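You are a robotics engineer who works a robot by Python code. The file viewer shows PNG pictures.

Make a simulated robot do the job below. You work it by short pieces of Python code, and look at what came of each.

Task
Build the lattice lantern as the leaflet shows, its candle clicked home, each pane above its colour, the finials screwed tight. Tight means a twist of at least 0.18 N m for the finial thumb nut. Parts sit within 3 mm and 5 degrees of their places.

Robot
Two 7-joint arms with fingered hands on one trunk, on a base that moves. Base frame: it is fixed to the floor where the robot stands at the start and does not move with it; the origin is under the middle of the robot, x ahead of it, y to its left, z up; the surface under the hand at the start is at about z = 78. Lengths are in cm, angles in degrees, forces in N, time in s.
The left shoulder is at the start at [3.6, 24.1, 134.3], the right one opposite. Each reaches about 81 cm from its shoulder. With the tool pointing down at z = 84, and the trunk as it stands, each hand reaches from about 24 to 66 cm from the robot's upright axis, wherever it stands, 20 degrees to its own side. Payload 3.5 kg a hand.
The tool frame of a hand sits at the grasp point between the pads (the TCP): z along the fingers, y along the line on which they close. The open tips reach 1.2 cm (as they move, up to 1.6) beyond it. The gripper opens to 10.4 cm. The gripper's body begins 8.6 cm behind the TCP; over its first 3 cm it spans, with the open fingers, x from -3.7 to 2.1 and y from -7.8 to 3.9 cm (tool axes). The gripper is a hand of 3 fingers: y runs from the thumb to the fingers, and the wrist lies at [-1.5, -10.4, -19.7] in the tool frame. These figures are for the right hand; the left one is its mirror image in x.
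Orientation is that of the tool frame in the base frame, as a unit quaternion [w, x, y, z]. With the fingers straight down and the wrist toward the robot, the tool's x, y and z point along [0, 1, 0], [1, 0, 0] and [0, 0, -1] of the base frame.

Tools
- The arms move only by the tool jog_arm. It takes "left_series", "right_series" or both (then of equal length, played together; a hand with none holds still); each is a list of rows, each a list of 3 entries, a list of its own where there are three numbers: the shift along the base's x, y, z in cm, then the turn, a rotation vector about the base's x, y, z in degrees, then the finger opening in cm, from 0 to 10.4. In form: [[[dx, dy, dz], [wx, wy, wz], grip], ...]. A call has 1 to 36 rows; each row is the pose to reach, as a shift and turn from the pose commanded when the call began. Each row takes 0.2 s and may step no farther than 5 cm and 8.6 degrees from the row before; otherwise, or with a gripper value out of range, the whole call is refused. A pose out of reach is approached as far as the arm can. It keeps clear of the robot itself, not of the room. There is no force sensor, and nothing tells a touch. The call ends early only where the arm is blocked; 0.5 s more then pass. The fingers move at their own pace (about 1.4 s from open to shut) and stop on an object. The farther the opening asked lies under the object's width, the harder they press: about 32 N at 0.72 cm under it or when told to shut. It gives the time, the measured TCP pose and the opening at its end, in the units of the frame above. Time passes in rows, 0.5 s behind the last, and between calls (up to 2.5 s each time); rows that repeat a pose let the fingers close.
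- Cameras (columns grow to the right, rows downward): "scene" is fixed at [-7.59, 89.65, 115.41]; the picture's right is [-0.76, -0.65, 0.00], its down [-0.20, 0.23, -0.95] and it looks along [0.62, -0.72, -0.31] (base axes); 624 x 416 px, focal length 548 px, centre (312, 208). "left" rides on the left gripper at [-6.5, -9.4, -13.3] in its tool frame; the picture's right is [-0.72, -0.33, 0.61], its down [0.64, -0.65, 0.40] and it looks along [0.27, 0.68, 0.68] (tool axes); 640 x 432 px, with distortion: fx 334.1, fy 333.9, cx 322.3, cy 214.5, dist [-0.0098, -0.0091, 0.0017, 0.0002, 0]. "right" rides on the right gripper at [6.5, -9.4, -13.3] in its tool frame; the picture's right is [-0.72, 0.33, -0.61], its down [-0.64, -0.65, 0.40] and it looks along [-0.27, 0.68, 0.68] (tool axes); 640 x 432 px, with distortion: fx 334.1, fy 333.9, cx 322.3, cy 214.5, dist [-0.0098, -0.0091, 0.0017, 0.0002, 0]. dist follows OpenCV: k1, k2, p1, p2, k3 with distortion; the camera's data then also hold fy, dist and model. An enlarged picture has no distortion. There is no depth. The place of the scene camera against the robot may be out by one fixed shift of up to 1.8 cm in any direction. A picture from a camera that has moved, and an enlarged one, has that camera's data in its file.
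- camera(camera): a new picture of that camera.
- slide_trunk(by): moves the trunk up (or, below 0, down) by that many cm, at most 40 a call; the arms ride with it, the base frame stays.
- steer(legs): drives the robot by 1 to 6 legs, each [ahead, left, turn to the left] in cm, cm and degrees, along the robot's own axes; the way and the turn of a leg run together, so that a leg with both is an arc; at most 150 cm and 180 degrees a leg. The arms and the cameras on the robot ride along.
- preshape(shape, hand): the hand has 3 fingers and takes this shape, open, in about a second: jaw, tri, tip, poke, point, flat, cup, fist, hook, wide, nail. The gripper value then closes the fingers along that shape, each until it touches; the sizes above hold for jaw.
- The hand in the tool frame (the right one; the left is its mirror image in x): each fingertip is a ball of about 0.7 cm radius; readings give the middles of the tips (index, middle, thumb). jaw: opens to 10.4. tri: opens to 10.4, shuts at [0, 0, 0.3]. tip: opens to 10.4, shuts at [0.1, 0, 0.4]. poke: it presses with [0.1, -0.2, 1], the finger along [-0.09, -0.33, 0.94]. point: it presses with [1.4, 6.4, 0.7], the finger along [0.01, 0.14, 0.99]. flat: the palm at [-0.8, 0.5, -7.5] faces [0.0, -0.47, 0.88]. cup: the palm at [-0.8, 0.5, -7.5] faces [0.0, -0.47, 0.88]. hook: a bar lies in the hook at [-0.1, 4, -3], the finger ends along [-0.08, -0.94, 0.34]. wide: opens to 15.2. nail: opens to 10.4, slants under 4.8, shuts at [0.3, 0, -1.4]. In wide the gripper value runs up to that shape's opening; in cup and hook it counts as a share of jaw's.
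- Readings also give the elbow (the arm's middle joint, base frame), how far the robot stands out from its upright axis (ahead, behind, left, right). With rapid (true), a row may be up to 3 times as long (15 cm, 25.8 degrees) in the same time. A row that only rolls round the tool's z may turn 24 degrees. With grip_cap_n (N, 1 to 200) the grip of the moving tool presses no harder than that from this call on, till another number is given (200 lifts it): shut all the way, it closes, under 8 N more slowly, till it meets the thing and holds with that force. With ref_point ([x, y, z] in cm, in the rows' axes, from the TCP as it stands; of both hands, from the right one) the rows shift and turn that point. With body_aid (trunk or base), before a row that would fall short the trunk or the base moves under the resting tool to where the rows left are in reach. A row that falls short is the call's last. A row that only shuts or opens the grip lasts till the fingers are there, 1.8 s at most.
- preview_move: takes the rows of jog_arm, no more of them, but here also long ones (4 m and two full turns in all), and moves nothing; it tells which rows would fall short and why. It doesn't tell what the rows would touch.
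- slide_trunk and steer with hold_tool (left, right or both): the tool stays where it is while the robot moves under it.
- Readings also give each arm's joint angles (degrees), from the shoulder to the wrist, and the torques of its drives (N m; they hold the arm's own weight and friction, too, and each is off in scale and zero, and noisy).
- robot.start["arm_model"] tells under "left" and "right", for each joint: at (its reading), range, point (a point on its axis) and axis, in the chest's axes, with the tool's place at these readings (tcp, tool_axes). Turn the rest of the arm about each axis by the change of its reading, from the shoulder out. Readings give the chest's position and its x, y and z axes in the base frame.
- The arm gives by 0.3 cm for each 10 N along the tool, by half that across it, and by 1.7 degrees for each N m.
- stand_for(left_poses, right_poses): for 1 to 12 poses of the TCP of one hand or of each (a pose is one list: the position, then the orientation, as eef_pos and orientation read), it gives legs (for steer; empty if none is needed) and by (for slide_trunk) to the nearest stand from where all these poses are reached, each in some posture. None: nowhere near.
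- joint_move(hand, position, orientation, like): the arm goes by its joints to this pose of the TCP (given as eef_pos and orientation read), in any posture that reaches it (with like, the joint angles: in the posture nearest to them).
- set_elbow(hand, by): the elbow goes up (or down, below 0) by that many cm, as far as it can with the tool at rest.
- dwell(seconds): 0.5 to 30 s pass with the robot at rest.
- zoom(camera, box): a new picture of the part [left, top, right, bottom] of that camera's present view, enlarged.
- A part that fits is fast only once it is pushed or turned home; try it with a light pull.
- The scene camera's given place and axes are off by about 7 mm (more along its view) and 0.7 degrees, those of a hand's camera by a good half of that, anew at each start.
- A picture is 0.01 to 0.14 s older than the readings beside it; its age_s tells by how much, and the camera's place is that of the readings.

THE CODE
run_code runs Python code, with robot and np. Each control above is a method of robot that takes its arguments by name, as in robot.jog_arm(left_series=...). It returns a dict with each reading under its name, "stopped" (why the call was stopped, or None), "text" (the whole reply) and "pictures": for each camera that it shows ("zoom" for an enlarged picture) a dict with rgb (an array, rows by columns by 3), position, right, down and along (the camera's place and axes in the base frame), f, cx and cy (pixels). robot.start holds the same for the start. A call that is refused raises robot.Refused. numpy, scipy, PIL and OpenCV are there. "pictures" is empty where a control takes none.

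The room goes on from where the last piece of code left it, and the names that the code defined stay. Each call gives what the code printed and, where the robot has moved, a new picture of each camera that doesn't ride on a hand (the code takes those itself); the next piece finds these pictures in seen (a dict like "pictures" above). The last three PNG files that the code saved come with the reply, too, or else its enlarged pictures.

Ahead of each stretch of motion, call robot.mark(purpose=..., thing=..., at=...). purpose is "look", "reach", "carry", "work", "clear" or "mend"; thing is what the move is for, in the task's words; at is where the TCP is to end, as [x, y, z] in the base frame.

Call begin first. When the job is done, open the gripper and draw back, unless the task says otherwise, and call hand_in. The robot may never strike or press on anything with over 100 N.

Request:
begin()

```text
The code runs in /workdir/runs/start0.
time: 0.0
left_eef_pos: [36.46, 28.79, 110.33]
left_orientation: [0.001, 0.707, 0.707, 0.0]
left_width: 10.36
left_shape: jaw
left_fingertips: [[-0.68, 5.73, 0.3], [1.08, 5.88, 0.44], [0.11, -5.84, 0.15]]
left_joint angles: [9.6, 41.0, 0.6, 143.8, 36.2, -103.7, 32.7]
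left_joint torques: [5.67, 5.36, 3.68, 2.06, -0.29, 0.52, 0.0]
left_elbow: [9.15, 43.96, 112.11]
right_eef_pos: [50.66, -7.17, 111.0]
right_orientation: [0.0, 0.707, 0.707, -0.001]
right_width: 10.37
right_shape: jaw
right_fingertips: [[0.61, 5.84, 0.35], [-1.17, 5.88, 0.46], [0.05, -5.88, 0.2]]
right_joint angles: [46.7, 8.1, -39.0, 105.0, 11.3, -105.3, 41.4]
right_joint torques: [16.96, -2.51, 2.91, 2.64, -0.24, 0.63, 0.12]
right_elbow: [26.37, -26.48, 114.41]
trunk travel left (down, up): [-43.8, 31.6]
robot x, y, heading: [-0.16, -0.34, 0.1]
stands out: [58.3, 24.0, 51.3, 32.9]
chest position: [1.59, -0.02, 134.33]
chest axes: [[0.999, 0.0, -0.0438], [0.0, 1.0, 0.0], [0.0438, 0.0, 0.999]]
at 0 s; pictures: scene
```

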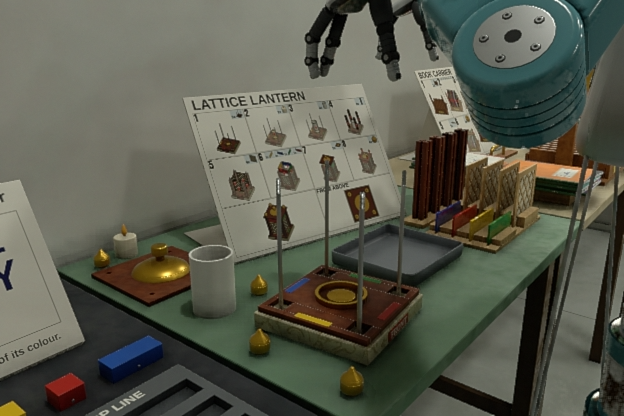

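```python
from PIL import Image
import numpy as np
def save(p,name):
    Image.fromarray(np.asarray(p['rgb']).astype(np.uint8)).save(name)
print(robot.start.keys())
print(robot.start['arm_model'])
r=robot.zoom(camera='scene',box=[180,80,410,260]); save(r['pictures']['zoom'],'z1.png')
print({k:v for k,v in r['pictures']['zoom'].items() if k!='rgb'}, r['pictures']['zoom']['rgb'].shape)
L0=robot.camera(camera='left')['pictures']['left']; save(L0,'l.png')
R0=robot.camera(camera='right')['pictures']['right']; save(R0,'r.png')
print({k:v for k,v in L0.items() if k!='rgb'})
print({k:v for k,v in R0.items() if k!='rgb'})
```

```text
dict_keys(['stopped', 'text', 'time', 'left_eef_pos', 'left_orientation', 'left_width', 'left_shape', 'left_fingertips', 'left_joint angles', 'left_joint torques', 'left_elbow', 'right_eef_pos', 'right_orientation', 'right_width', 'right_shape', 'right_fingertips', 'right_joint angles', 'right_joint torques', 'right_elbow', 'trunk travel left (down, up)', 'robot x, y, heading', 'stands out', 'chest position', 'chest axes', 'pictures', 'arm_model'])
{'left': {'at': [9.6, 40.99, 0.64, 143.8, 36.22, -103.71, 32.67], 'range': [[-66.0, 170.0], [-23.0, 147.0], [-147.0, 147.0], [2.0, 144.0], [-164.0, 164.0], [-115.0, 115.0], [-172.0, 172.0]], 'point': [[2.0, 17.35, 0.0], [2.0, 24.05, 0.0], [3.14, 29.99, -6.73], [8.62, 43.86, -21.95], [15.4, 40.32, -16.54], [24.48, 30.39, -3.23], [27.98, 30.39, -7.47]], 'axis': [[0.0, -1.0, 0.0], [0.986, 0.0, 0.1667], [-0.1258, -0.656, 0.7442], [0.1203, -0.7547, -0.6449], [-0.48, 0.5244, -0.7033], [-0.4164, -0.8418, -0.3435], [-0.6363, 0.0, 0.7714]], 'slides': [False, False, False, False, False, False, False], 'tcp': [35.79, 28.88, -22.47], 'tool_axes': [[0.0, 1.0, 0.0], [0.999, 0.0, 0.044], [0.044, 0.0, -0.999]]}, 'right':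 {'at': [46.75, 8.12, -38.98, 104.96, 11.26, -105.26, 41.36], 'range': [[-66.0, 170.0], [-23.0, 147.0], [-147.0, 147.0], [2.0, 144.0], [-164.0, 164.0], [-115.0, 115.0], [-172.0, 172.0]], 'point': [[2.0, -17.35, 0.0], [2.0, -24.05, 0.0], [8.52, -25.33, -6.14], [25.46, -26.52, -19.01], [31.39, -20.77, -14.61], [38.79, -8.69, -2.05], [42.29, -8.69, -6.29]], 'axis': [[0.0, -1.0, 0.0], [-0.6852, 0.0, -0.7283], [0.721, -0.1412, -0.6784], [0.3511, -0.7696, 0.5334], [0.391, 0.6381, 0.6633], [0.5104, -0.75, 0.4206], [0.636, 0.0001, -0.7717]], 'slides': [False, False, False, False, False, False, False], 'tcp': [50.08, -7.18, -21.3], 'tool_axes': [[-0.0007, 1.0, -0.0005], [0.9991, 0.0007, 0.0436], [0.0436, -0.0004, -0.9991]]}}
{'position': array([ -7.59,  89.65, 115.41]), 'right': array([-0.7621, -0.6475,  0.    ]), 'down': array([-0.1995,  0.2349, -0.9513]), 'along': array([ 0.616 , -0.725 , -0.3082]), 'f': 1267.6, 'cx': 351.3, 'cy': 295.8, 'age_s': 0.08} (416, 624, 3)
{'position': array([ 27.01,  22.32, 123.67]), 'right': array([-0.3267, -0.7192, -0.6132]), 'down': array([-0.6531,  0.6408, -0.4035]), 'along': array([ 0.6832,  0.2686, -0.6791]), 'f': 334.1, 'cx': 322.3, 'cy': 214.5, 'fy': 333.9, 'dist': array([-0.0098, -0.0091,  0.0017,  0.0002,  0.    ]), 'model': 'radial', 'age_s': 0.046}
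{'position': array([ 41.29,  -0.55, 124.1 ]), 'right': array([ 0.3271, -0.7188,  0.6136]), 'down': array([-0.6527, -0.6413, -0.4033]), 'along': array([ 0.6834, -0.2686, -0.6789]), 'f': 334.1, 'cx': 322.3, 'cy': 214.5, 'fy': 333.9, 'dist': array([-0.0098, -0.0091,  0.0017,  0.0002,  0.    ]), 'model': 'radial', 'age_s': 0.031}
at 0 s; pictures: z1.png, l.png, r.png
```

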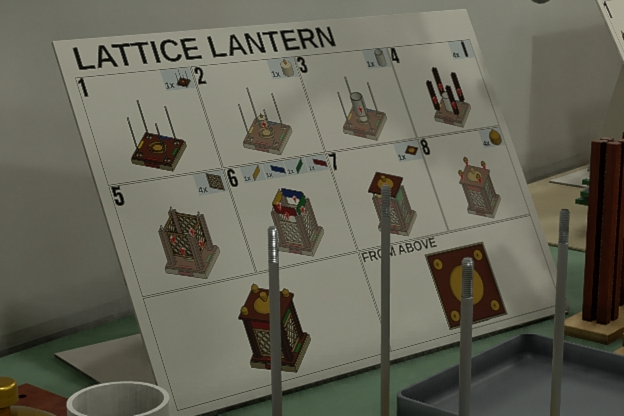

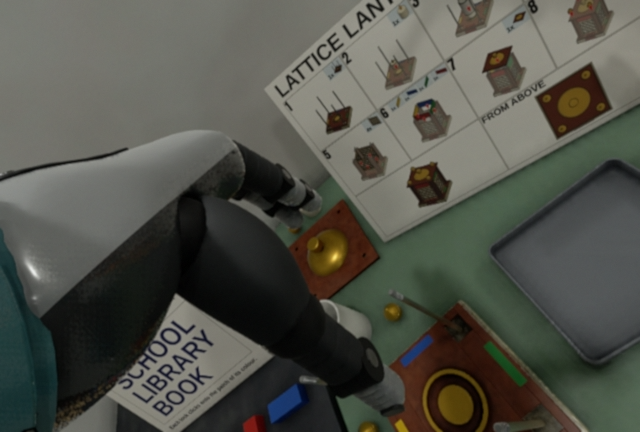

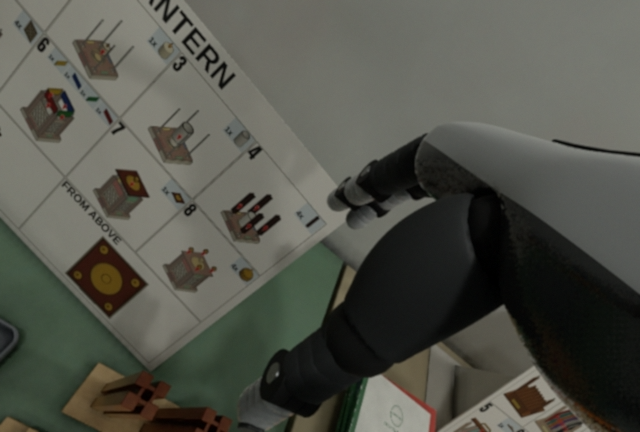

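```python
def Z(cam,box,name=None):
    p=robot.zoom(camera=cam,box=[float(b) for b in box])['pictures']['zoom']
    if name: save(p,name)
    return p
a=Z('scene',[190,102,294,171],'z1.png')
b=Z('scene',[280,90,384,159],'z2.png')
c=Z('scene',[205,145,309,214],'z3.png')
```

```text
at 0 s; pictures: z1.png, z2.png, z3.png
```

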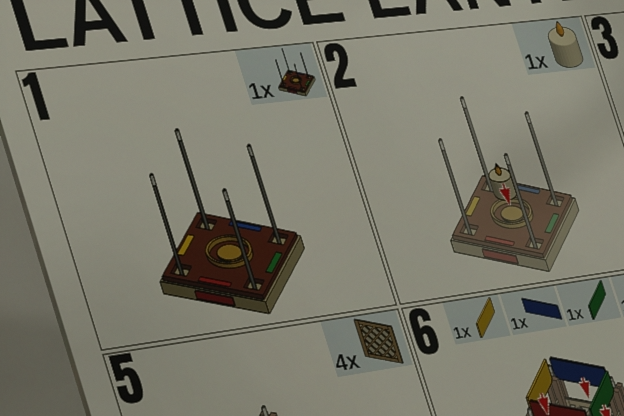

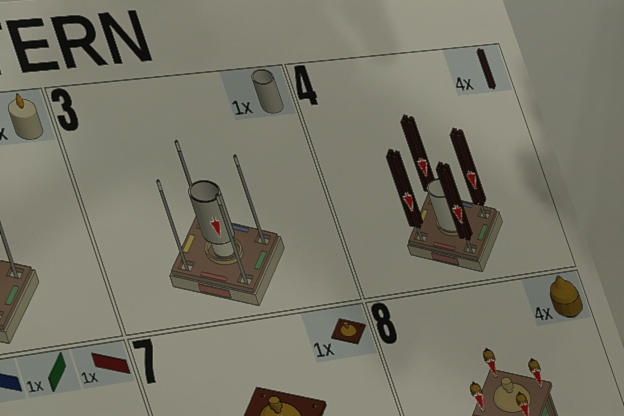

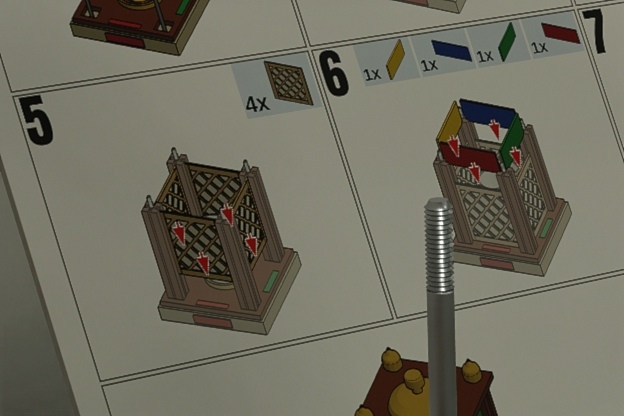

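```python
a=Z('right',[0,20,195,150],'z1.png')
b=Z('right',[130,100,325,300],'z2.png')
c=Z('left',[310,50,540,215],'z3.png')
```

```text
at 0 s; pictures: z1.png, z2.png, z3.png
```

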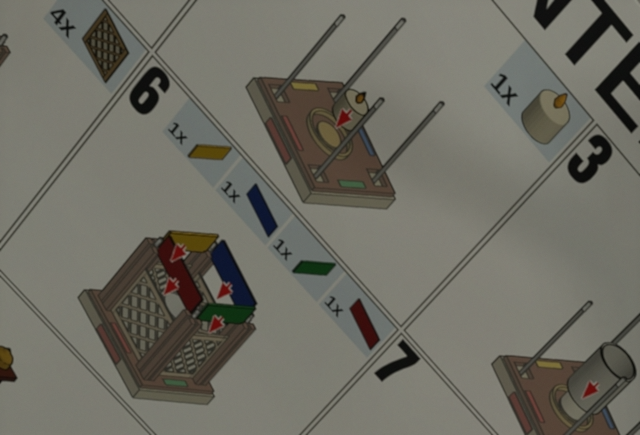

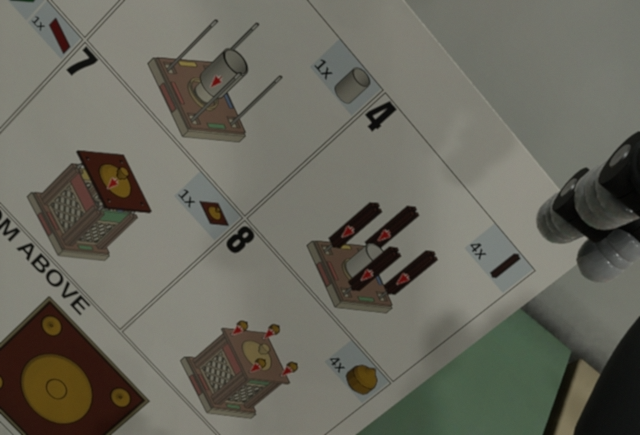

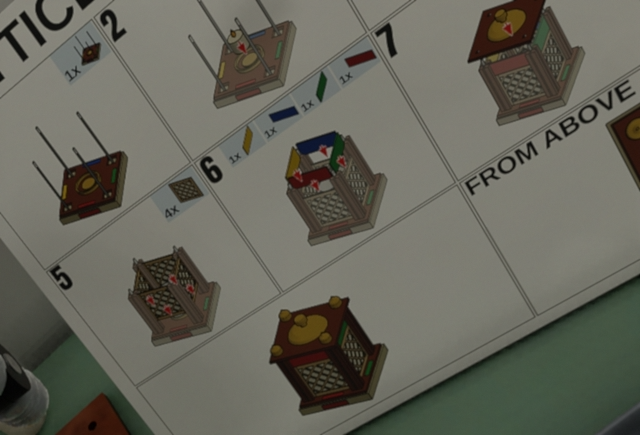

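```python
a=Z('scene',[395,120,560,260],'z1.png')
b=Z('scene',[235,240,445,400],'z2.png')
c=Z('scene',[70,205,280,345],'z3.png')
```

```text
at 0 s; pictures: z1.png, z2.png, z3.png
```

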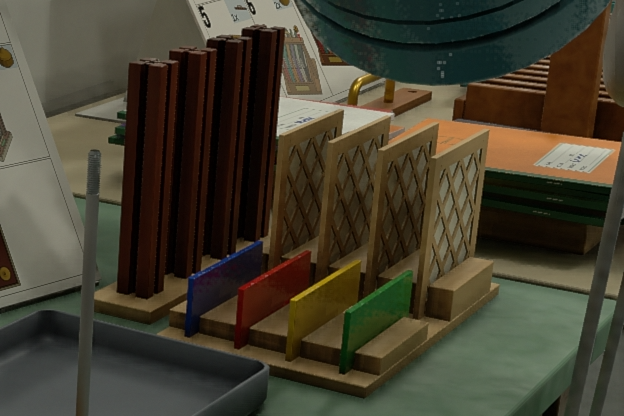

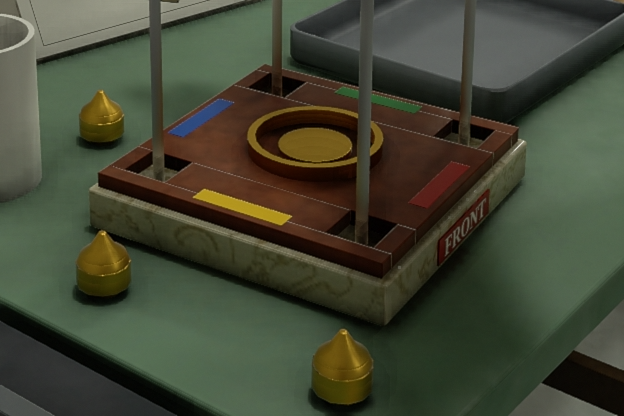

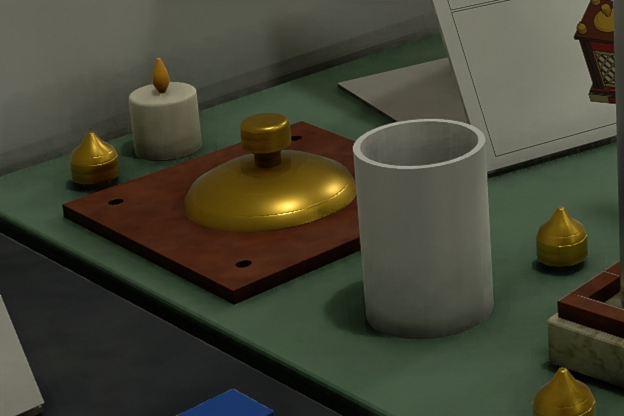

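```python
a=Z('scene',[405,120,485,173],'z1.png')
b=Z('right',[50,350,260,432],'z2.png')
c=Z('left',[370,280,600,432],'z3.png')
```

```text
at 0 s; pictures: z1.png, z2.png, z3.png
```

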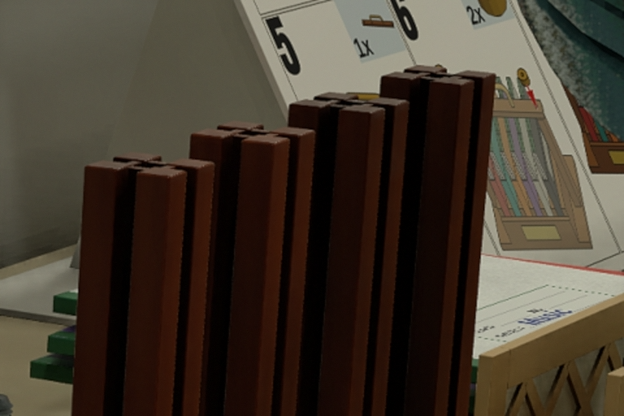

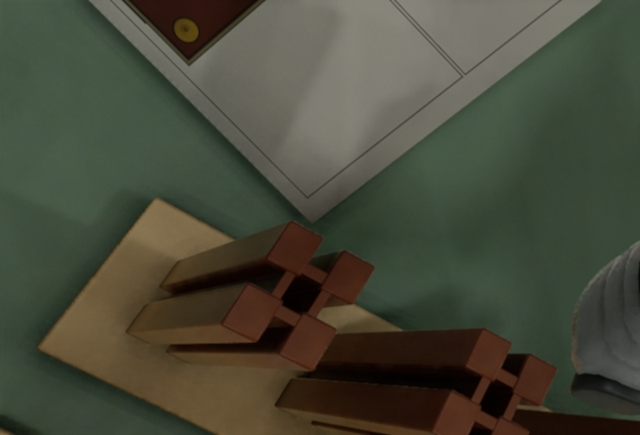

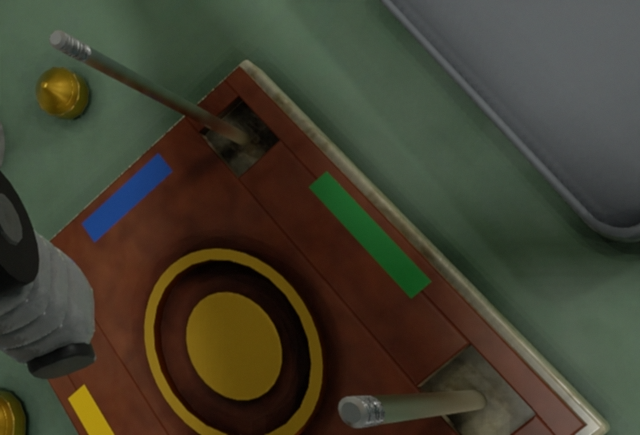

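```python
import cv2, json
from scipy.spatial.transform import Rotation as Rot
from scipy.optimize import least_squares
from PIL import ImageDraw
def ray(p,u,v):
    fx=p['f']; fy=p.get('fy',fx)
    if p.get('dist') is not None and np.any(np.asarray(p['dist'])!=0):
        K=np.array([[fx,0,p['cx']],[0,fy,p['cy']],[0,0,1.]])
        x,y=cv2.undistortPoints(np.array([[[u,v]]],float),K,np.asarray(p['dist'],float))[0,0]
    else:
        x=(u-p['cx'])/fx; y=(v-p['cy'])/fy
    d=np.asarray(p['along'])+x*np.asarray(p['right'])+y*np.asarray(p['down'])
    return np.asarray(p['position'],float), d/np.linalg.norm(d)
def proj(p,P):
    P=np.atleast_2d(np.asarray(P,float))-np.asarray(p['position'])
    M=np.array([p['right'],p['down'],p['along']]).T
    q=np.linalg.solve(M,P.T).T
    x=q[:,0]/q[:,2]; y=q[:,1]/q[:,2]
    if p.get('dist') is not None:
        k1,k2,p1,p2,k3=p['dist']; r2=x*x+y*y; s=1+k1*r2+k2*r2*r2+k3*r2**3
        x,y=x*s+2*p1*x*y+p2*(r2+2*x*x), y*s+p1*(r2+2*y*y)+2*p2*x*y
    return np.c_[p['f']*x+p['cx'],p.get('fy',p['f'])*y+p['cy']]
def onz(p,u,v,z):
    o,d=ray(p,u,v); return o+d*(z-o[2])/d[2]
def tri(*obs):
    A=np.zeros((3,3)); b=np.zeros(3); rs=[]
    for p,u,v in obs:
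        o,d=ray(p,u,v); M=np.eye(3)-np.outer(d,d); A+=M; b+=M@o; rs.append((o,M))
    X=np.linalg.solve(A,b)
    return X,[round(float(np.linalg.norm(M@(X-o))),2) for o,M in rs]
np.set_printoptions(precision=2,suppress=True,linewidth=150)
Lb=c; Rp=b
print({k:v for k,v in c.items() if k!='rgb'},c['rgb'].shape)
Sb=Z('scene',[245,240,435,367],'z1.png')
Sr=Z('scene',[245,155,435,282],'z2.png')
Lr=Z('left',[270,180,470,432],'z3.png')
```

```text
{'position': array([ 27.01,  22.32, 123.67]), 'right': array([-0.33, -0.72, -0.61]), 'down': array([-0.65,  0.64, -0.4 ]), 'along': array([ 0.68,  0.27, -0.68]), 'f': 906.3, 'cx': -129.5, 'cy': -172.1, 'age_s': 0.046} (435, 640, 3)
at 0 s; pictures: z1.png, z2.png, z3.png
```

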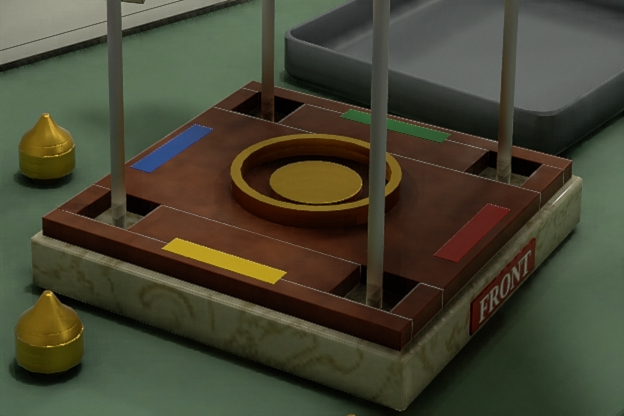

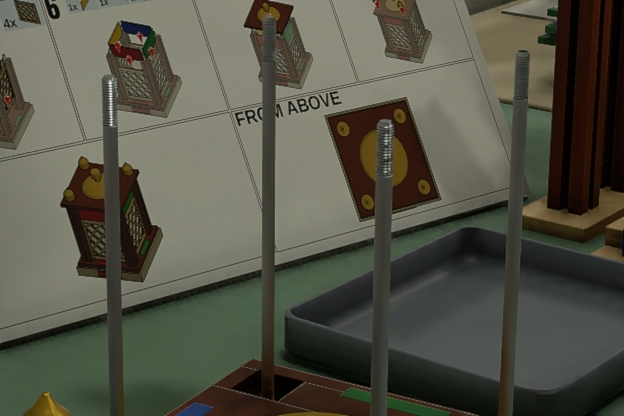

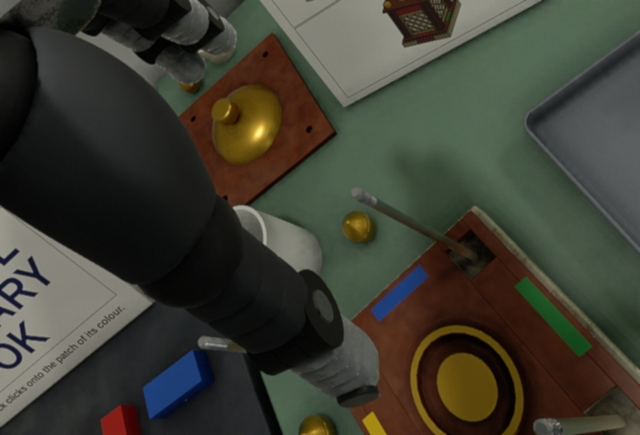

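```python
print('B',tri((Sr,269,18),(Lb,57,39)))
print('D',tri((Sr,522,53),(Lb,352,411)))
print('A',tri((Sr,109,77),(Lr,204,343)))
print('blue corners',tri((Sb,196,125),(Lb,162,153)),tri((Sb,213,128),(Lb,173,169)),tri((Sb,132,167),(Lb,83,224)),tri((Sb,149,172),(Lb,95,241)))
print('green',tri((Sb,353,110),(Lb,327,172)),tri((Sb,341,117),(Lb,310,187)),tri((Sb,451,133),(Lb,431,282)),tri((Sb,441,141),(Lb,413,297)))
print('disc',tri((Sb,316,182),(Lb,234,346)))
print('corner',tri((Sb,252,81),(Lb,240,66)))
print('fin tip',tri((Sb,46,114),(Lb,47,85)))
```

```text
B (array([40.31, 30.06, 97.79]), [0.05, 0.05])
D (array([28.73, 28.37, 97.79]), [0.13, 0.13])
A (array([38.72, 41.67, 97.71]), [0.04, 0.04])
blue corners (array([41.55, 33.62, 80.32]), [0.07, 0.07]) (array([40.64, 33.53, 80.42]), [0.09, 0.09]) (array([40.82, 38.71, 80.4 ]), [0.11, 0.11]) (array([39.92, 38.58, 80.39]), [0.09, 0.09])
green (array([37.08, 27.89, 80.42]), [0.2, 0.2]) (array([37.  , 28.86, 80.42]), [0.15, 0.15]) (array([32.13, 27.2 , 80.5 ]), [0.17, 0.17]) (array([32.03, 28.1 , 80.46]), [0.14, 0.14])
disc (array([33.57, 35.15, 80.68]), [0.11, 0.11])
corner (array([42.72, 28.27, 80.38]), [0.13, 0.13])
fin tip (array([47.66, 37.08, 80.23]), [0.01, 0.01])
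at 0 s; pictures: none, as the robot has not moved
```

```python
Sh=Z('scene',[290,0,470,120],'z1.png')
Sp=Z('scene',[400,125,550,255],'z2.png')
Sl=Z('scene',[80,215,250,328],'z3.png')
print('post1 top',tri((Sp,0,0),(Rp,301,293)))
```

```text
post1 top (array([48.45, -3.14, 97.71]), [4.54, 4.54])
at 0 s; pictures: z1.png, z2.png, z3.png
```

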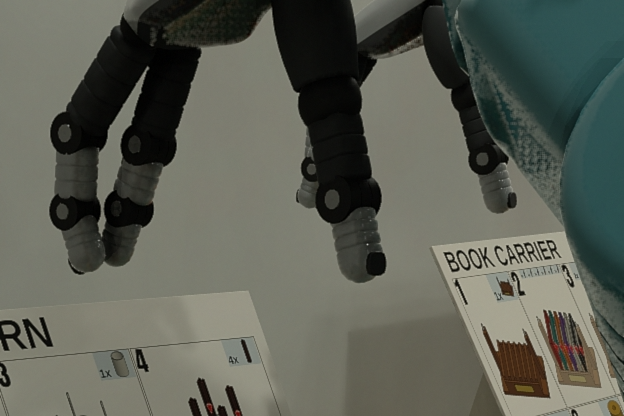

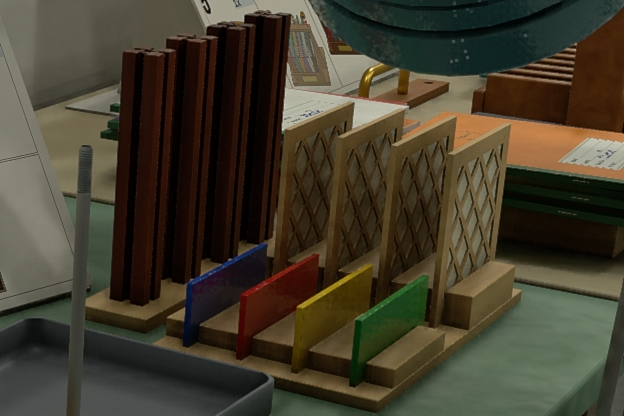

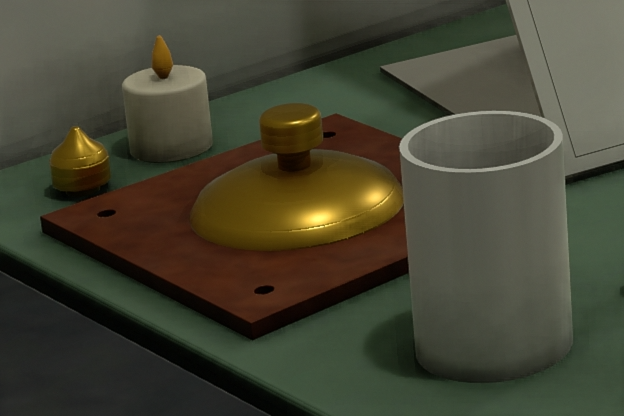

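```python
print('post1 top',tri((Sp,146,51),(Rp,301,293)))
print('post2 top',tri((Sp,191,37),(Rp,496,398)))
print('board corner',tri((Sp,86,298),(Rp,157,198)),tri((Sp,146,318),(Rp,38,349)))
print('roof hole',tri((Sl,329,134),(Lr,266,54)),tri((Sl,107,213),(Lr,193,119)))
print('roof corner',tri((Sl,337,114),(Lr,273,33)))
print('knob',tri((Sl,291,112),(Lr,223,110)))
for zt in (77.4,77.7,78):
    print('zt',zt)
    print(' roof near corner bottom',onz(Sl,253,337,zt),' left',onz(Sl,42,231,zt))
    print(' chimney bottom centre',onz(Sl,494,350,zt))
    print(' candle bottom centre',onz(Sl,171,146,zt))
    print(' base corner',onz(Sb,402,411,zt),onz(Sb,35,283,zt),onz(Sb,580,221,zt))
    print(' rack corners',onz(Sp,376,413,zt),onz(Sp,520,303,zt),onz(Sp,146,333,zt))
print('base stone top corner',onz(Sb,402,351,79.7))
print('leaflet corner L',onz(Lr,345,106,77.6), 'R',onz(Rp,313,221,77.6))
```

```text
post1 top (array([45.07, -6.25, 94.62]), [0.01, 0.01])
post2 top (array([ 45.15, -12.04,  94.66]), [0.05, 0.05])
board corner (array([47.04, -3.23, 78.91]), [0.39, 0.39]) (array([42.3 , -3.22, 78.59]), [0.05, 0.05])
roof hole (array([70.56, 36.97, 77.92]), [0.05, 0.05]) (array([70.45, 48.82, 77.91]), [0.05, 0.05])
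roof corner (array([72.47, 35.07, 77.84]), [0.01, 0.01])
knob (array([64.64, 42.7 , 82.25]), [0.09, 0.09])
zt 77.4
 roof near corner bottom [56.39 50.77 77.4 ]  left [71.85 51.15 77.4 ]
 chimney bottom centre [48.33 45.31 77.4 ]
 candle bottom centre [76.11 42.15 77.4 ]
 base corner [23.9  42.37 77.4 ] [40.63 44.68 77.4 ] [26.19 25.44 77.4 ]
 rack corners [26.2  -0.58 77.4 ] [ 26.54 -24.81  77.4 ] [42.46 -3.76 77.4 ]
zt 77.7
 roof near corner bottom [55.88 51.08 77.7 ]  left [71.23 51.45 77.7 ]
 chimney bottom centre [47.89 45.66 77.7 ]
 candle bottom centre [75.45 42.53 77.7 ]
 base corner [23.65 42.75 77.7 ] [40.25 45.04 77.7 ] [25.93 25.95 77.7 ]
 rack corners [25.93  0.13 77.7 ] [ 26.27 -23.91  77.7 ] [42.07 -3.02 77.7 ]
zt 78
 roof near corner bottom [55.38 51.39 78.  ]  left [70.6  51.76 78.  ]
 chimney bottom centre [47.45 46.01 78.  ]
 candle bottom centre [74.79 42.9  78.  ]
 base corner [23.41 43.12 78.  ] [39.87 45.39 78.  ] [25.66 26.46 78.  ]
 rack corners [25.66  0.84 78.  ] [ 26.   -23.01  78.  ] [41.67 -2.28 78.  ]
base stone top corner [24.14 42.16 79.7 ]
leaflet corner L [58.69 32.66 77.6 ] R [49.45 -8.33 77.6 ]
at 0 s; pictures: none, as the robot has not moved
```

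```python
def Rtool(yaw,tilt=0,roll=0):
    R0=np.array([[0,1,0],[1,0,0],[0,0,-1.]]).T
    return Rot.from_euler('z',yaw,degrees=True)*Rot.from_euler('y',-tilt,degrees=True)*Rot.from_euler('x',roll,degrees=True)*Rot.from_matrix(R0)
def quat(R):
    x,y,z,w=R.as_quat(); return [float(w),float(x),float(y),float(z)]
def fromq(q): return Rot.from_quat([q[1],q[2],q[3],q[0]])
def pose(p,R): return [float(v) for v in p]+quat(R)
S0=robot.camera(camera='scene')['pictures']['scene']
print('edge',onz(S0,400,392,77.4),onz(S0,575,228,77.4),onz(S0,57,268,77.4))
print('fins',onz(S0,352,390,77.4),onz(S0,260,350,77.4),onz(S0,102,265,77.4),onz(S0,259,291,77.4))
def sf(**k):
    try:
        r=robot.stand_for(**k); print(r['text'])
    except Exception as e: print('ERR',e)
sf(left_poses=[pose([76,42,79.5],Rtool(0))])
sf(left_poses=[pose([76,42,79.5],Rtool(0,20))])
sf(left_poses=[pose([76,42,79.5],Rtool(0)),pose([33.7,35,83],Rtool(8))])
sf(left_poses=[pose([76,42,79.5],Rtool(0,20)),pose([33.7,35,83],Rtool(8,20))])
sf(right_poses=[pose([45,-23.6,93],Rtool(0)),pose([45,-6,93],Rtool(0)),pose([38.7,41.7,113],Rtool(98)),pose([38.7,41.7,94],Rtool(98)),pose([29,-6,82],Rtool(0))])
sf(right_poses=[pose([45,-23.6,93],Rtool(0)),pose([45,-6,93],Rtool(0)),pose([39.5,36,110],Rtool(8)),pose([28,34,91],Rtool(8)),pose([29,-6,82],Rtool(0))])
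a=Z('scene',[400,150,624,416],'z1.png')
```

```text
edge [18.27 44.2  77.4 ] [ 19.38 -24.19  77.4 ] [79.86 52.93 77.4 ]
fins [22.52 47.35 77.4 ] [36.05 48.33 77.4 ] [75.24 47.38 77.4 ] [47.85 36.95 77.4 ]
legs: [[7.5, 15.0, 0.0], [0.0, 0.0, -15.0]]
by: -20.0
legs: []
by: -40.0
legs: [[7.5, 7.5, 0.0], [0.0, 0.0, -60.0]]
by: -20.0
legs: [[7.5, 7.5, 0.0], [0.0, 0.0, -60.0]]
by: -20.0
legs: [[0.0, 30.0, 0.0]]
by: -10.0
legs: [[0.0, 22.5, 0.0]]
by: 0.0
at 0 s; pictures: scene, z1.png
```

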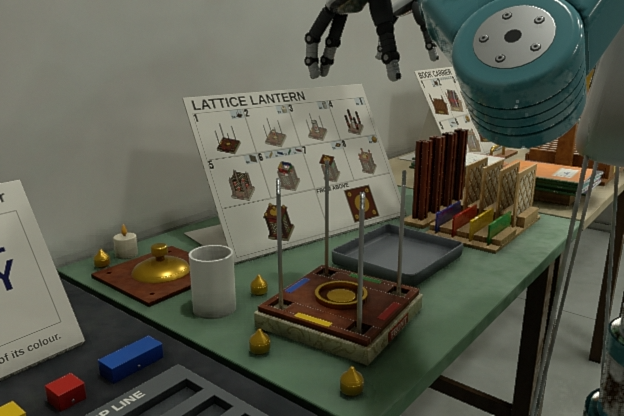

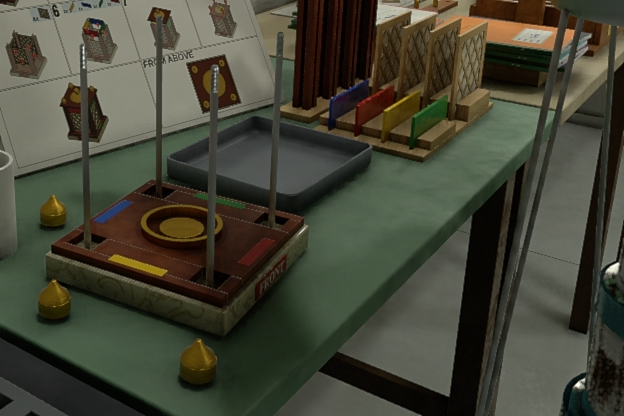

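```python
print('leaflet TL',tri((S0,183,97),(L0,265,89)),'BL',tri((S0,235,263),(L0,384,241)))
print('leaflet TR',tri((S0,360,84),(R0,346,217)))
print('sign corner',tri((S0,85,342),(L0,176,292)),tri((S0,85,342),(L0,275,355)))
print('blue block',tri((S0,131,352),(L0,286,400)))
AM=robot.start['arm_model']
def fk(side,q,full=False):
    m=AM[side]; R=np.eye(3); t=np.zeros(3); pts=[]; axs=[]
    for i in range(7):
        a=np.array(m['axis'][i],float); a/=np.linalg.norm(a); p=np.array(m['point'][i],float)
        pts.append(R@p+t); axs.append(R@a)
        Ri=Rot.from_rotvec(a*np.radians(q[i]-m['at'][i])).as_matrix()
        t=R@(p-Ri@p)+t; R=R@Ri
    P=R@np.array(m['tcp'])+t; T=R@Rot.from_matrix(np.array(m['tool_axes']).T).as_matrix()
    return (P,T,np.array(pts),np.array(axs)) if full else (P,T)
def ik(side,P,R,chest,C,q0=None,margin=3,w=0.002):
    m=AM[side]; lo=np.array(m['range'])[:,0]+margin; hi=np.array(m['range'])[:,1]-margin
    Pc=C.T@(np.asarray(P,float)-chest); Rc=C.T@R.as_matrix()
    if q0 is None: q0=np.array([30,25,-15,110,20,-80,30.])
    q0=np.clip(q0,lo+.1,hi-.1)
    def f(q):
        p,T=fk(side,q)
        return np.r_[p-Pc,np.degrees(Rot.from_matrix(T@Rc.T).as_rotvec())*0.5,w*(q-q0)]
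    s=least_squares(f,q0,bounds=(lo,hi))
    return s.x,float(np.linalg.norm(s.fun[:6]))
C0=np.array(robot.start['chest axes']).T; ch0=np.array(robot.start['chest position'])
print(fk('left',AM['left']['at'],True))
for by in (15,22,28):
  for dz in (0,-10):
    ch=ch0+[0,by,dz]
    print('base y',by,'dz',dz)
    for nm,s,P,R in [('post4','right',[45.3,-23.6,93.5],Rtool(0)),('post1','right',[45,-6,93.5],Rtool(0)),('pane','right',[29,-6,82],Rtool(0)),('lat','right',[29,-17,89],Rtool(0)),
       ('A hi 98','right',[38.7,41.7,113.5],Rtool(98)),('A hi 8','right',[38.7,41.7,113.5],Rtool(8)),('D hi 98','right',[28.7,28.4,113.5],Rtool(98)),('D hi 8','right',[28.7,28.4,113.5],Rtool(8)),('front 8','right',[28,34,110],Rtool(8)),('front 8 lo','right',[28,34,91],Rtool(8)),
       ('candle in','left',[33.7,35,83],Rtool(8)),('candle hi','left',[33.7,35,102],Rtool(8)),('roof','left',[64.6,42.8,81.6],Rtool(0)),('candle','left',[76,42,79.5],Rtool(0,20))]:
        q,e=ik(s,P,R,ch,C0); print('  ',nm,round(e,1),q.round(0))
```

```text
leaflet TL (array([ 73.39,  29.44, 104.03]), [0.18, 0.18]) BL (array([58.5 , 32.55, 77.75]), [0.29, 0.29])
leaflet TR (array([ 63.6 , -10.68, 104.09]), [0.24, 0.24])
sign corner (array([59.23, 62.73, 86.68]), [10.43, 10.43]) (array([54.77, 61.4 , 77.19]), [0.03, 0.03])
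blue block (array([46.07, 60.07, 78.72]), [0.04, 0.04])
(array([ 35.79,  28.88, -22.47]), array([[ 0.  ,  1.  ,  0.04],
       [ 1.  ,  0.  ,  0.  ],
       [ 0.  ,  0.04, -1.  ]]), array([[  2.  ,  17.35,   0.  ],
       [  2.  ,  24.05,   0.  ],
       [  3.14,  29.99,  -6.73],
       [  8.62,  43.86, -21.95],
       [ 15.4 ,  40.32, -16.54],
       [ 24.48,  30.39,  -3.23],
       [ 27.98,  30.39,  -7.47]]), array([[ 0.  , -1.  ,  0.  ],
       [ 0.99,  0.  ,  0.17],
       [-0.13, -0.66,  0.74],
       [ 0.12, -0.75, -0.64],
       [-0.48,  0.52, -0.7 ],
       [-0.42, -0.84, -0.34],
       [-0.64,  0.  ,  0.77]]))
base y 15 dz 0
   post4 0.0 [  4.  41.  -4. 102.  34. -62.  12.]
   post1 0.0 [ 12.  25. -25. 111.   9. -76.  32.]
   pane 0.0 [-21.  26. -24. 116. -11. -53.  40.]
   lat 0.0 [-32.  33.   2. 127.  15. -54.  22.]
   A hi 98 1.3 [ 90. -20. -90.  55. 104. -55. -28.]
   A hi 8 5.5 [ 89. -20. -90.  79.  49. -85.  92.]
   D hi 98 0.0 [  47.  -10.  -51.  107.   54. -100.  -14.]
   D hi 8 0.0 [  83.  -14.  -87.  111.   48. -112.  107.]
   front 8 1.4 [  75.  -20.  -90.  101.   38. -108.  102.]
   front 8 lo 0.0 [ 18. -20. -76.  78. -24. -88.  68.]
   candle in 0.0 [-12.  22. -26. 112. -13. -61.  46.]
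   candle hi 1.2 [  13.   38.  -36.  141.    7. -101.   57.]
   roof 2.1 [ 54.   6. -13.  11.  20. -24.  -8.]
   candle 10.4 [ 52.   5. -20.  11.   3.  -1.  17.]
base y 15 dz -10
   post4 0.0 [ 10.  42.   4. 113.  38. -81.  13.]
   post1 0.0 [ 21.  27. -22. 123.  16. -94.  32.]
   pane 0.0 [-20.  32. -23. 136.  -5. -72.  40.]
   lat 1.2 [-29.  35.  13. 141.  27. -72.  20.]
   A hi 98 1.6 [105. -20. -90.  53. 119. -59. -28.]
   A hi 8 5.4 [111. -20. -90.  77.  71. -81.  92.]
   D hi 98 0.0 [  60.  -17.  -42.  104.   62. -110.   -6.]
   D hi 8 0.0 [ 100.  -14.  -77.  108.   65. -112.  107.]
   front 8 1.3 [113. -20. -90. 100.  73. -92. 112.]
   front 8 lo 0.1 [  48.  -20.  -90.   92.    9. -107.   87.]
   candle in 0.0 [ -8.  26. -26. 131.  -7. -82.  44.]
   candle hi 4.0 [  54.   46.  -54.  141.   43. -112.   78.]
   roof 0.0 [ 48.  14. -22.  45.  22. -50.   6.]
   candle 5.1 [ 59.   6. -22.  11.  26.  -8.  -4.]
base y 22 dz 0
   post4 0.0 [  4.  43.   4.  93.  43. -59.  -1.]
   post1 0.0 [  8.  33. -16. 111.  18. -70.  26.]
   pane 0.0 [-26.  30. -12. 115.   1. -45.  31.]
   lat 0.0 [-34.  33.  15. 120.  32. -50.   7.]
   A hi 98 0.0 [ 61. -20. -47.  70.  56. -89. -31.]
   A hi 8 0.0 [ 84. -20. -85.  81.  44. -96.  88.]
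   D hi 98 0.0 [  45.    1.  -46.  118.   62. -103.  -13.]
   D hi 8 0.0 [  86.   -2.  -88.  126.   52. -112.  112.]
   front 8 0.0 [  78.  -12.  -91.  114.   42. -112.  108.]
   front 8 lo 0.0 [  9.  -9. -68.  96. -29. -88.  57.]
   candle in 0.0 [ -6.  16. -37. 108. -22. -68.  53.]
   candle hi 0.0 [  10.   17.  -40.  139.  -11. -109.   46.]
   roof 1.9 [ 54.   0. -21.  11.  12. -24.   9.]
   candle 10.3 [ 51.  -4.  18.  11. -45.  -2.  27.]
base y 22 dz -10
   post4 0.0 [  9.  44.  13. 104.  45. -78.   0.]
   post1 0.0 [ 16.  35. -12. 122.  26. -88.  27.]
   pane 0.0 [-29.  33.  -4. 135.   9. -63.  28.]
   lat 0.0 [-28.  25.  31. 136.  39. -76.  -1.]
   A hi 98 0.0 [ 77. -20. -47.  67.  68. -92. -24.]
   A hi 8 0.0 [105. -20. -83.  78.  64. -94.  88.]
   D hi 98 0.0 [  60.   -6.  -39.  116.   72. -112.   -3.]
   D hi 8 0.0 [ 102.   -2.  -76.  123.   71. -112.  111.]
   front 8 0.0 [  96.  -13.  -81.  114.   62. -112.  111.]
   front 8 lo 0.0 [  18.  -13.  -70.  109.  -23. -107.   53.]
   candle in 0.0 [ -1.  19. -39. 127. -16. -88.  49.]
   candle hi 1.9 [  77.   35.  -81.  141.   47. -112.  102.]
   roof 0.0 [ 48.   8. -26.  47.  14. -52.  16.]
   candle 5.0 [ 59.  -1. -18.  11.  -9.  -9.  28.]
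base y 28 dz 0
   post4 0.0 [  7.  43.  10.  82.  50. -59. -15.]
   post1 0.0 [  5.  38.  -9. 107.  27. -65.  19.]
   pane 0.0 [-29.  35.  -4. 111.  13. -39.  24.]
   lat 0.0 [-32.  31.  26. 112.  45. -51. -11.]
   A hi 98 0.0 [ 54. -14. -41.  84.  54. -98. -32.]
   A hi 8 0.0 [  63.  -13.  -68.   97.   21. -112.   71.]
   D hi 98 0.0 [  43.   10.  -40.  126.   69. -105.  -14.]
   D hi 8 0.0 [  86.    9.  -88.  138.   52. -112.  112.]
   front 8 0.0 [  81.   -1.  -93.  127.   45. -112.  112.]
   front 8 lo 0.0 [  5.   0. -64. 108. -28. -88.  52.]
   candle in 0.0 [ -1.  10. -45. 103. -27. -72.  59.]
   candle hi 0.0 [  14.    8.  -49.  132.  -18. -112.   48.]
   roof 2.4 [ 54.  -5. -22.  11.   0. -25.  22.]
   candle 10.8 [ 51.  -5. -16.  11. -64.  -8.  79.]
base y 28 dz -10
   post4 0.0 [ 11.  45.  18.  93.  49. -77. -11.]
   post1 0.0 [ 12.  40.  -3. 118.  33. -83.  20.]
   pane 0.0 [-33.  31.  11. 131.  23. -59.  15.]
   lat 0.0 [-24.  24.  41. 127.  48. -78. -13.]
   A hi 98 0.0 [  66.  -18.  -34.   81.   58. -107.  -26.]
   A hi 8 0.0 [  87.  -13.  -69.   94.   46. -112.   81.]
   D hi 98 0.0 [  59.    4.  -34.  123.   81. -112.   -2.]
   D hi 8 0.0 [ 101.    9.  -75.  135.   74. -112.  111.]
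   front 8 0.0 [  97.   -2.  -81.  127.   66. -112.  114.]
   front 8 lo 0.0 [  15.   -4.  -67.  121.  -23. -109.   49.]
   candle in 0.0 [  4.  11. -48. 121. -22. -92.  52.]
   candle hi 0.0 [  84.   24.  -89.  138.   50. -112.  115.]
   roof 0.0 [ 50.   2. -29.  43.   8. -52.  23.]
   candle 5.5 [ 59.  -5. -24.  11. -26. -12.  49.]
at 0 s; pictures: none, as the robot has not moved
```

```python
Lp=np.array(robot.start['left_eef_pos']); LR=fromq(robot.start['left_orientation'])
def prev(side,P,R,P0,R0,g=6):
    d=np.asarray(P)-P0; w=np.degrees((R*R0.inv()).as_rotvec())
    try:
        r=robot.preview_move(**{side+'_series':[[d.tolist(),w.tolist(),g]]}); return r
    except Exception as e: return {'text':'ERR '+str(e)}
for x,t in [(68,0),(72,0),(76,0),(76,10),(76,20),(72,20),(72,10)]:
    r=prev('left',[x,20,79.5],Rtool(0,t),Lp,LR); print(x,t,r['text'],'\n')
print(r.keys())
```

```text
68 0 left hand would fall short: row 1 (row 1: the arm is stretched; short by 6.2 cm and 0.0 degrees; the last pose is in reach with the trunk moved by -20.0 cm; with body_aid the robot looks for a place from which the rows are in reach)
left fingertips at the last pose, as now bent (base frame): [[73.7, 19.5, 79.2], [73.8, 21.2, 79.1], [62.0, 20.1, 79.3]] 

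72 0 left hand would fall short: row 1 (row 1: the arm is stretched; short by 9.6 cm and 0.0 degrees; the last pose is in reach with the trunk moved by -25.0 cm; with body_aid the robot looks for a place from which the rows are in reach)
left fingertips at the last pose, as now bent (base frame): [[77.7, 19.5, 79.2], [77.8, 21.2, 79.1], [66.0, 20.1, 79.3]] 

76 0 left hand would fall short: row 1 (row 1: the arm is stretched; short by 13.2 cm and 0.0 degrees; the last pose is in reach with the trunk moved by -30.0 cm; with body_aid the robot looks for a place from which the rows are in reach)
left fingertips at the last pose, as now bent (base frame): [[81.7, 19.5, 79.2], [81.8, 21.2, 79.1], [70.0, 20.1, 79.3]] 

76 10 left hand would fall short: row 1 (row 1: the arm is stretched; short by 11.6 cm and 2.0 degrees; the last pose is in reach with the trunk moved by -25.0 cm; with body_aid the robot looks for a place from which the rows are in reach)
left fingertips at the last pose, as now bent (base frame): [[81.6, 19.5, 80.2], [81.8, 21.2, 80.2], [70.1, 20.1, 78.3]] 

76 20 left hand would fall short: row 1 (row 1: the arm is stretched; short by 10.7 cm and 5.0 degrees; the last pose is in reach with the trunk moved by -25.0 cm; with body_aid the robot looks for a place from which the rows are in reach)
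left fingertips at the last pose, as now bent (base frame): [[81.4, 19.5, 81.2], [81.6, 21.2, 81.2], [70.4, 20.1, 77.3]] 

72 20 left hand would fall short: row 1 (row 1: the arm is stretched; short by 7.2 cm and 3.0 degrees; the last pose is in reach with the trunk moved by -20.0 cm; with body_aid the robot looks for a place from which the rows are in reach)
left fingertips at the last pose, as now bent (base frame): [[77.4, 19.5, 81.2], [77.6, 21.2, 81.2], [66.4, 20.1, 77.3]] 

72 10 left hand would fall short: row 1 (row 1: the arm is stretched; short by 8.1 cm and 2.0 degrees; the last pose is in reach with the trunk moved by -20.0 cm; with body_aid the robot looks for a place from which the rows are in reach)
left fingertips at the last pose, as now bent (base frame): [[77.6, 19.5, 80.2], [77.8, 21.2, 80.2], [66.1, 20.1, 78.3]] 

dict_keys(['stopped', 'text', 'left hand would fall short', 'left fingertips at the last pose, as now bent (base frame)', 'pictures'])
at 0 s; pictures: scene
```

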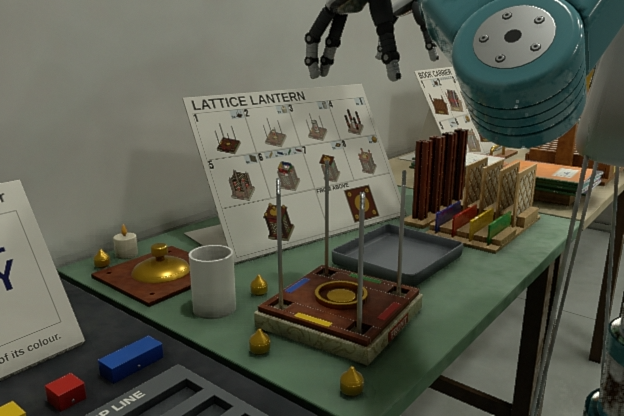

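```python
for u,v in [(588,120),(600,160),(583,165),(597,165),(533,414),(563,414),(612,330),(590,400)]:
    o,d=ray(S0,u,v)
    print((u,v),[ (o+d*(y-o[1])/d[1]).round(1).tolist() for y in (10,0,-10)])
a=Z('scene',[480,0,624,200],'z1.png')
b=Z('scene',[480,200,624,416],'z2.png')
sf(left_poses=[pose([76,42,79.5],Rtool(0,10))])
sf(left_poses=[pose([76,42,79.5],Rtool(15,15))])
sf(left_poses=[pose([90,42,79.5],Rtool(0,0))])
```

```text
(588, 120) [[11.8, 10.0, 104.0], [14.2, 0.0, 102.6], [16.6, -10.0, 101.2]]
(600, 160) [[9.5, 10.0, 98.9], [11.7, 0.0, 96.8], [13.8, -10.0, 94.8]]
(583, 165) [[11.5, 10.0, 97.9], [13.9, 0.0, 95.7], [16.3, -10.0, 93.5]]
(597, 165) [[9.8, 10.0, 98.2], [12.0, 0.0, 96.0], [14.2, -10.0, 93.9]]
(533, 414) [[13.2, 10.0, 56.4], [15.8, 0.0, 48.9], [18.4, -10.0, 41.5]]
(563, 414) [[8.8, 10.0, 58.6], [10.9, 0.0, 51.5], [12.9, -10.0, 44.3]]
(612, 330) [[4.4, 10.0, 75.1], [5.9, 0.0, 70.0], [7.4, -10.0, 65.0]]
(590, 400) [[5.5, 10.0, 62.8], [7.2, 0.0, 56.2], [8.8, -10.0, 49.6]]
legs: [[7.5, 7.5, 0.0], [0.0, 0.0, -15.0]]
by: -20.0
legs: []
by: -40.0
legs: [[7.5, 22.5, 0.0], [0.0, 0.0, -60.0]]
by: -20.0
at 0 s; pictures: scene, z1.png, z2.png
```

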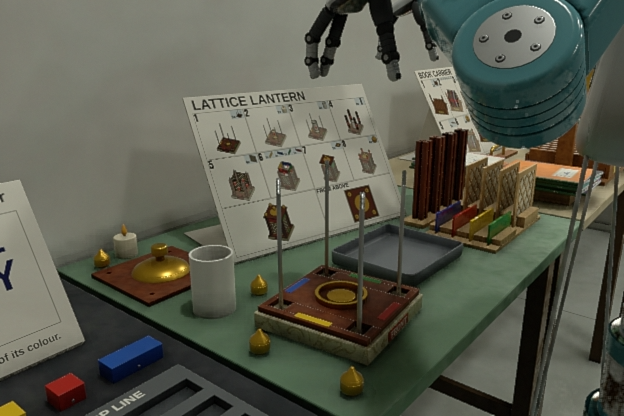

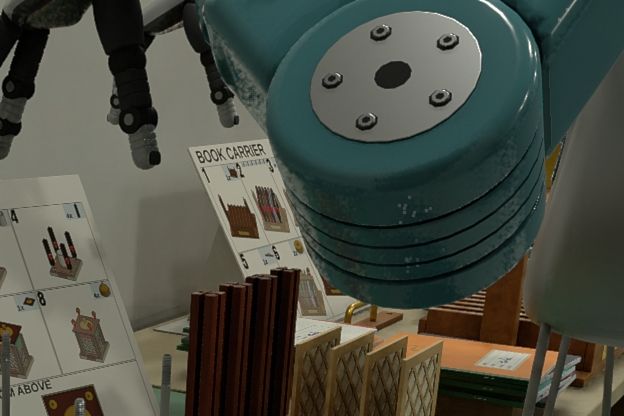

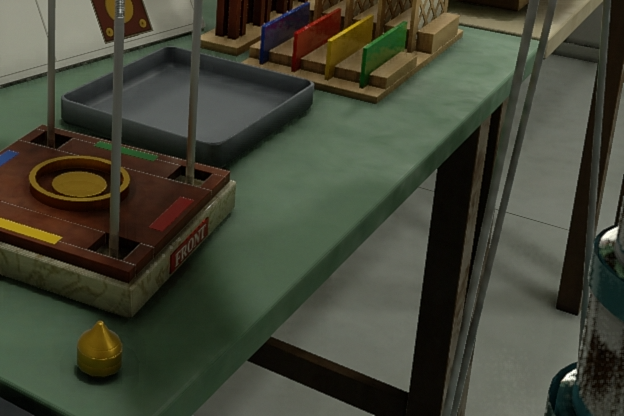

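```python
from scipy.spatial.transform import Slerp
ST={'r':robot.start}; CMD={}; GR={'left':10.4,'right':10.4}
def meas(side,r=None):
    r=r or ST['r']; return np.array(r[side+'_eef_pos'],float),fromq(r[side+'_orientation'])
def sync(*sides):
    for s in sides or ('left','right'): CMD[s]=meas(s)
sync()
def ypr(R):
    M=R*Rtool(0).inv(); y,p,r=M.as_euler('ZYX',degrees=True); return np.array([y,-p,r])
def show(r,sides=('left','right')):
    print('t',r['time'],'stopped:',r['stopped'])
    for s in sides:
        P,R=meas(s,r)
        print(s,'P',P,'ypr',ypr(R),'w',r[s+'_width'],'| cmd',CMD[s][0],ypr(CMD[s][1]),'\n   q',r[s+'_joint angles'],'elbow',r[s+'_elbow'],'\n   tq',r[s+'_joint torques'],'tips',r[s+'_fingertips'])
    print('chest',r['chest position'],'pitch',round(np.degrees(np.arcsin(r['chest axes'][2][0])),1),'base',r['robot x, y, heading'])
def plan(side,wps,v=3.5,w=7.,n=None,rnd=0.0,ease=True):
    P0,R0=CMD[side]; Ps=[P0]; Rs=[R0]; Gs=[GR[side]]; cost=[0]
    for wp in wps:
        P=np.array(wp[0],float) if wp[0] is not None else Ps[-1]; R=wp[1] if wp[1] is not None else Rs[-1]
        g=wp[2] if len(wp)>2 and wp[2] is not None else Gs[-1]
        vv=wp[3] if len(wp)>3 else v
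        c=max(np.linalg.norm(P-Ps[-1])/vv,np.degrees((R*Rs[-1].inv()).magnitude())/w,1e-3)
        Ps.append(P);Rs.append(R);Gs.append(g);cost.append(cost[-1]+c)
    cost=np.array(cost); Ps=np.array(Ps); T=cost[-1]
    N=int(np.ceil(T+(1.0 if ease and T>2 else 0)))
    if n: N=max(N,n)
    N=max(N,1)
    t=np.arange(1,N+1)/N
    if ease and T>2:
        a=min(0.5,1.0/N); vm=1/(1-a)
        s=np.where(t<a,vm*t*t/(2*a),np.where(t>1-a,1-vm*(1-t)**2/(2*a),vm*(t-a/2)))
    else: s=t
    s=np.clip(s*T,0,T); sl=Slerp(cost,Rot.concatenate(Rs))
    out=[]
    for si in s:
        h=min(rnd,si,T-si); ss=si+np.linspace(-h,h,9)
        P=np.array([np.interp(ss,cost,Ps[:,k]).mean() for k in range(3)])
        out.append((P,sl([si])[0],float(np.interp(si,cost,Gs))))
    return out
def torows(side,path):
    P0,R0=CMD[side]
    return [[(P-P0).round(4).tolist(),np.degrees((R*R0.inv()).as_rotvec()).round(4).tolist(),round(g,3)] for P,R,g in path]
LOG=[]
def play(paths,pv=False,quiet=False,**kw):
    N=max(len(p) for p in paths.values())
    paths={s:list(p)+[p[-1]]*(N-len(p)) for s,p in paths.items()}
    if pv:
        r=robot.preview_move(**{s+'_series':torows(s,p[:36]) for s,p in paths.items()}); print(N,'rows;',r['text']); return r
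    for i in range(0,N,36):
        r=robot.jog_arm(**{s+'_series':torows(s,p[i:i+36]) for s,p in paths.items()},**kw)
        ST['r']=r; LOG.append(r)
        for s,p in paths.items():
            e=p[i:i+36][-1]; CMD[s]=(e[0],e[1]); GR[s]=e[2]
        if r['stopped']:
            print('STOPPED',r['text']); sync(*paths.keys()); break
    if not quiet: show(r,tuple(paths.keys()))
    return r
def go(side,wps,pv=False,quiet=False,v=3.5,w=7.,rnd=0.0,n=None,**kw):
    return play({side:plan(side,wps,v,w,n,rnd)},pv,quiet,**kw)
def go2(lw,rw,pv=False,v=3.5,w=7.,rnd=0.0,**kw):
    n=max(len(plan('left',lw,v,w)),len(plan('right',rw,v,w)))
    return play({'left':plan('left',lw,v,w,n,rnd),'right':plan('right',rw,v,w,n,rnd)},pv,**kw)
def grip(side,g,**kw):
    return play({side:[(CMD[side][0],CMD[side][1],g)]},**kw)
def cam(c,name=None):
    p=robot.camera(camera=c)['pictures'][c]
    if name: save(p,name)
    return p
robot.mark(purpose='reach',thing='candle',at=[76,42,80])
r=robot.steer(legs=[[0,23,0]]); ST['r']=r; sync(); show(r); print(r['text'])
L1=cam('left','l.png'); R1=cam('right','r.png')
```

```text
t 2.1 stopped: None
left P [ 36.36  51.77 110.4 ] ypr [ 0.    0.08 -0.08] w 10.36 | cmd [ 36.36  51.77 110.4 ] [ 0.    0.08 -0.08] 
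   q [9.6, 41.0, 0.6, 143.8, 36.2, -103.7, 32.7] elbow [9.25, 66.49, 112.04] 
   tq [5.95, 5.65, 3.8, 2.15, -0.2, 0.57, 0.0] tips [[-0.68, 5.73, 0.3], [1.08, 5.88, 0.44], [0.11, -5.84, 0.15]]
right P [ 50.67  15.64 110.93] ypr [ 0.16 -0.08 -0.08] w 10.37 | cmd [ 50.67  15.64 110.93] [ 0.16 -0.08 -0.08] 
   q [46.7, 8.1, -39.0, 105.0, 11.3, -105.3, 41.4] elbow [26.49, -3.78, 114.42] 
   tq [16.69, -2.6, 2.8, 2.65, -0.27, 0.57, 0.17] tips [[0.61, 5.84, 0.35], [-1.17, 5.88, 0.46], [0.05, -5.88, 0.2]]
chest [1.6, 22.79, 134.45] pitch 2.5 base [-0.08, 22.98, 0.0]
time: 2.1
left_eef_pos: [36.36, 51.77, 110.4]
left_orientation: [0.001, 0.707, 0.707, 0.0]
left_width: 10.36
left_shape: jaw
left_fingertips: [[-0.68, 5.73, 0.3], [1.08, 5.88, 0.44], [0.11, -5.84, 0.15]]
left_joint angles: [9.6, 41.0, 0.6, 143.8, 36.2, -103.7, 32.7]
left_joint torques: [5.95, 5.65, 3.8, 2.15, -0.2, 0.57, 0.0]
left_elbow: [9.25, 66.49, 112.04]
right_eef_pos: [50.67, 15.64, 110.93]
right_orientation: [0.0, 0.706, 0.708, -0.001]
right_width: 10.37
right_shape: jaw
right_fingertips: [[0.61, 5.84, 0.35], [-1.17, 5.88, 0.46], [0.05, -5.88, 0.2]]
right_joint angles: [46.7, 8.1, -39.0, 105.0, 11.3, -105.3, 41.4]
right_joint torques: [16.69, -2.6, 2.8, 2.65, -0.27, 0.57, 0.17]
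right_elbow: [26.49, -3.78, 114.42]
trunk travel left (down, up): [-43.8, 31.6]
robot x, y, heading: [-0.08, 22.98, 0.0]
stands out: [58.3, 24.0, 51.4, 32.8]
chest position: [1.6, 22.79, 134.45]
chest axes: [[0.999, 0.0001, -0.0438], [-0.0002, 1.0, -0.0005], [0.0438, 0.0005, 0.999]]
at 2 s; pictures: scene, l.png, r.png
```

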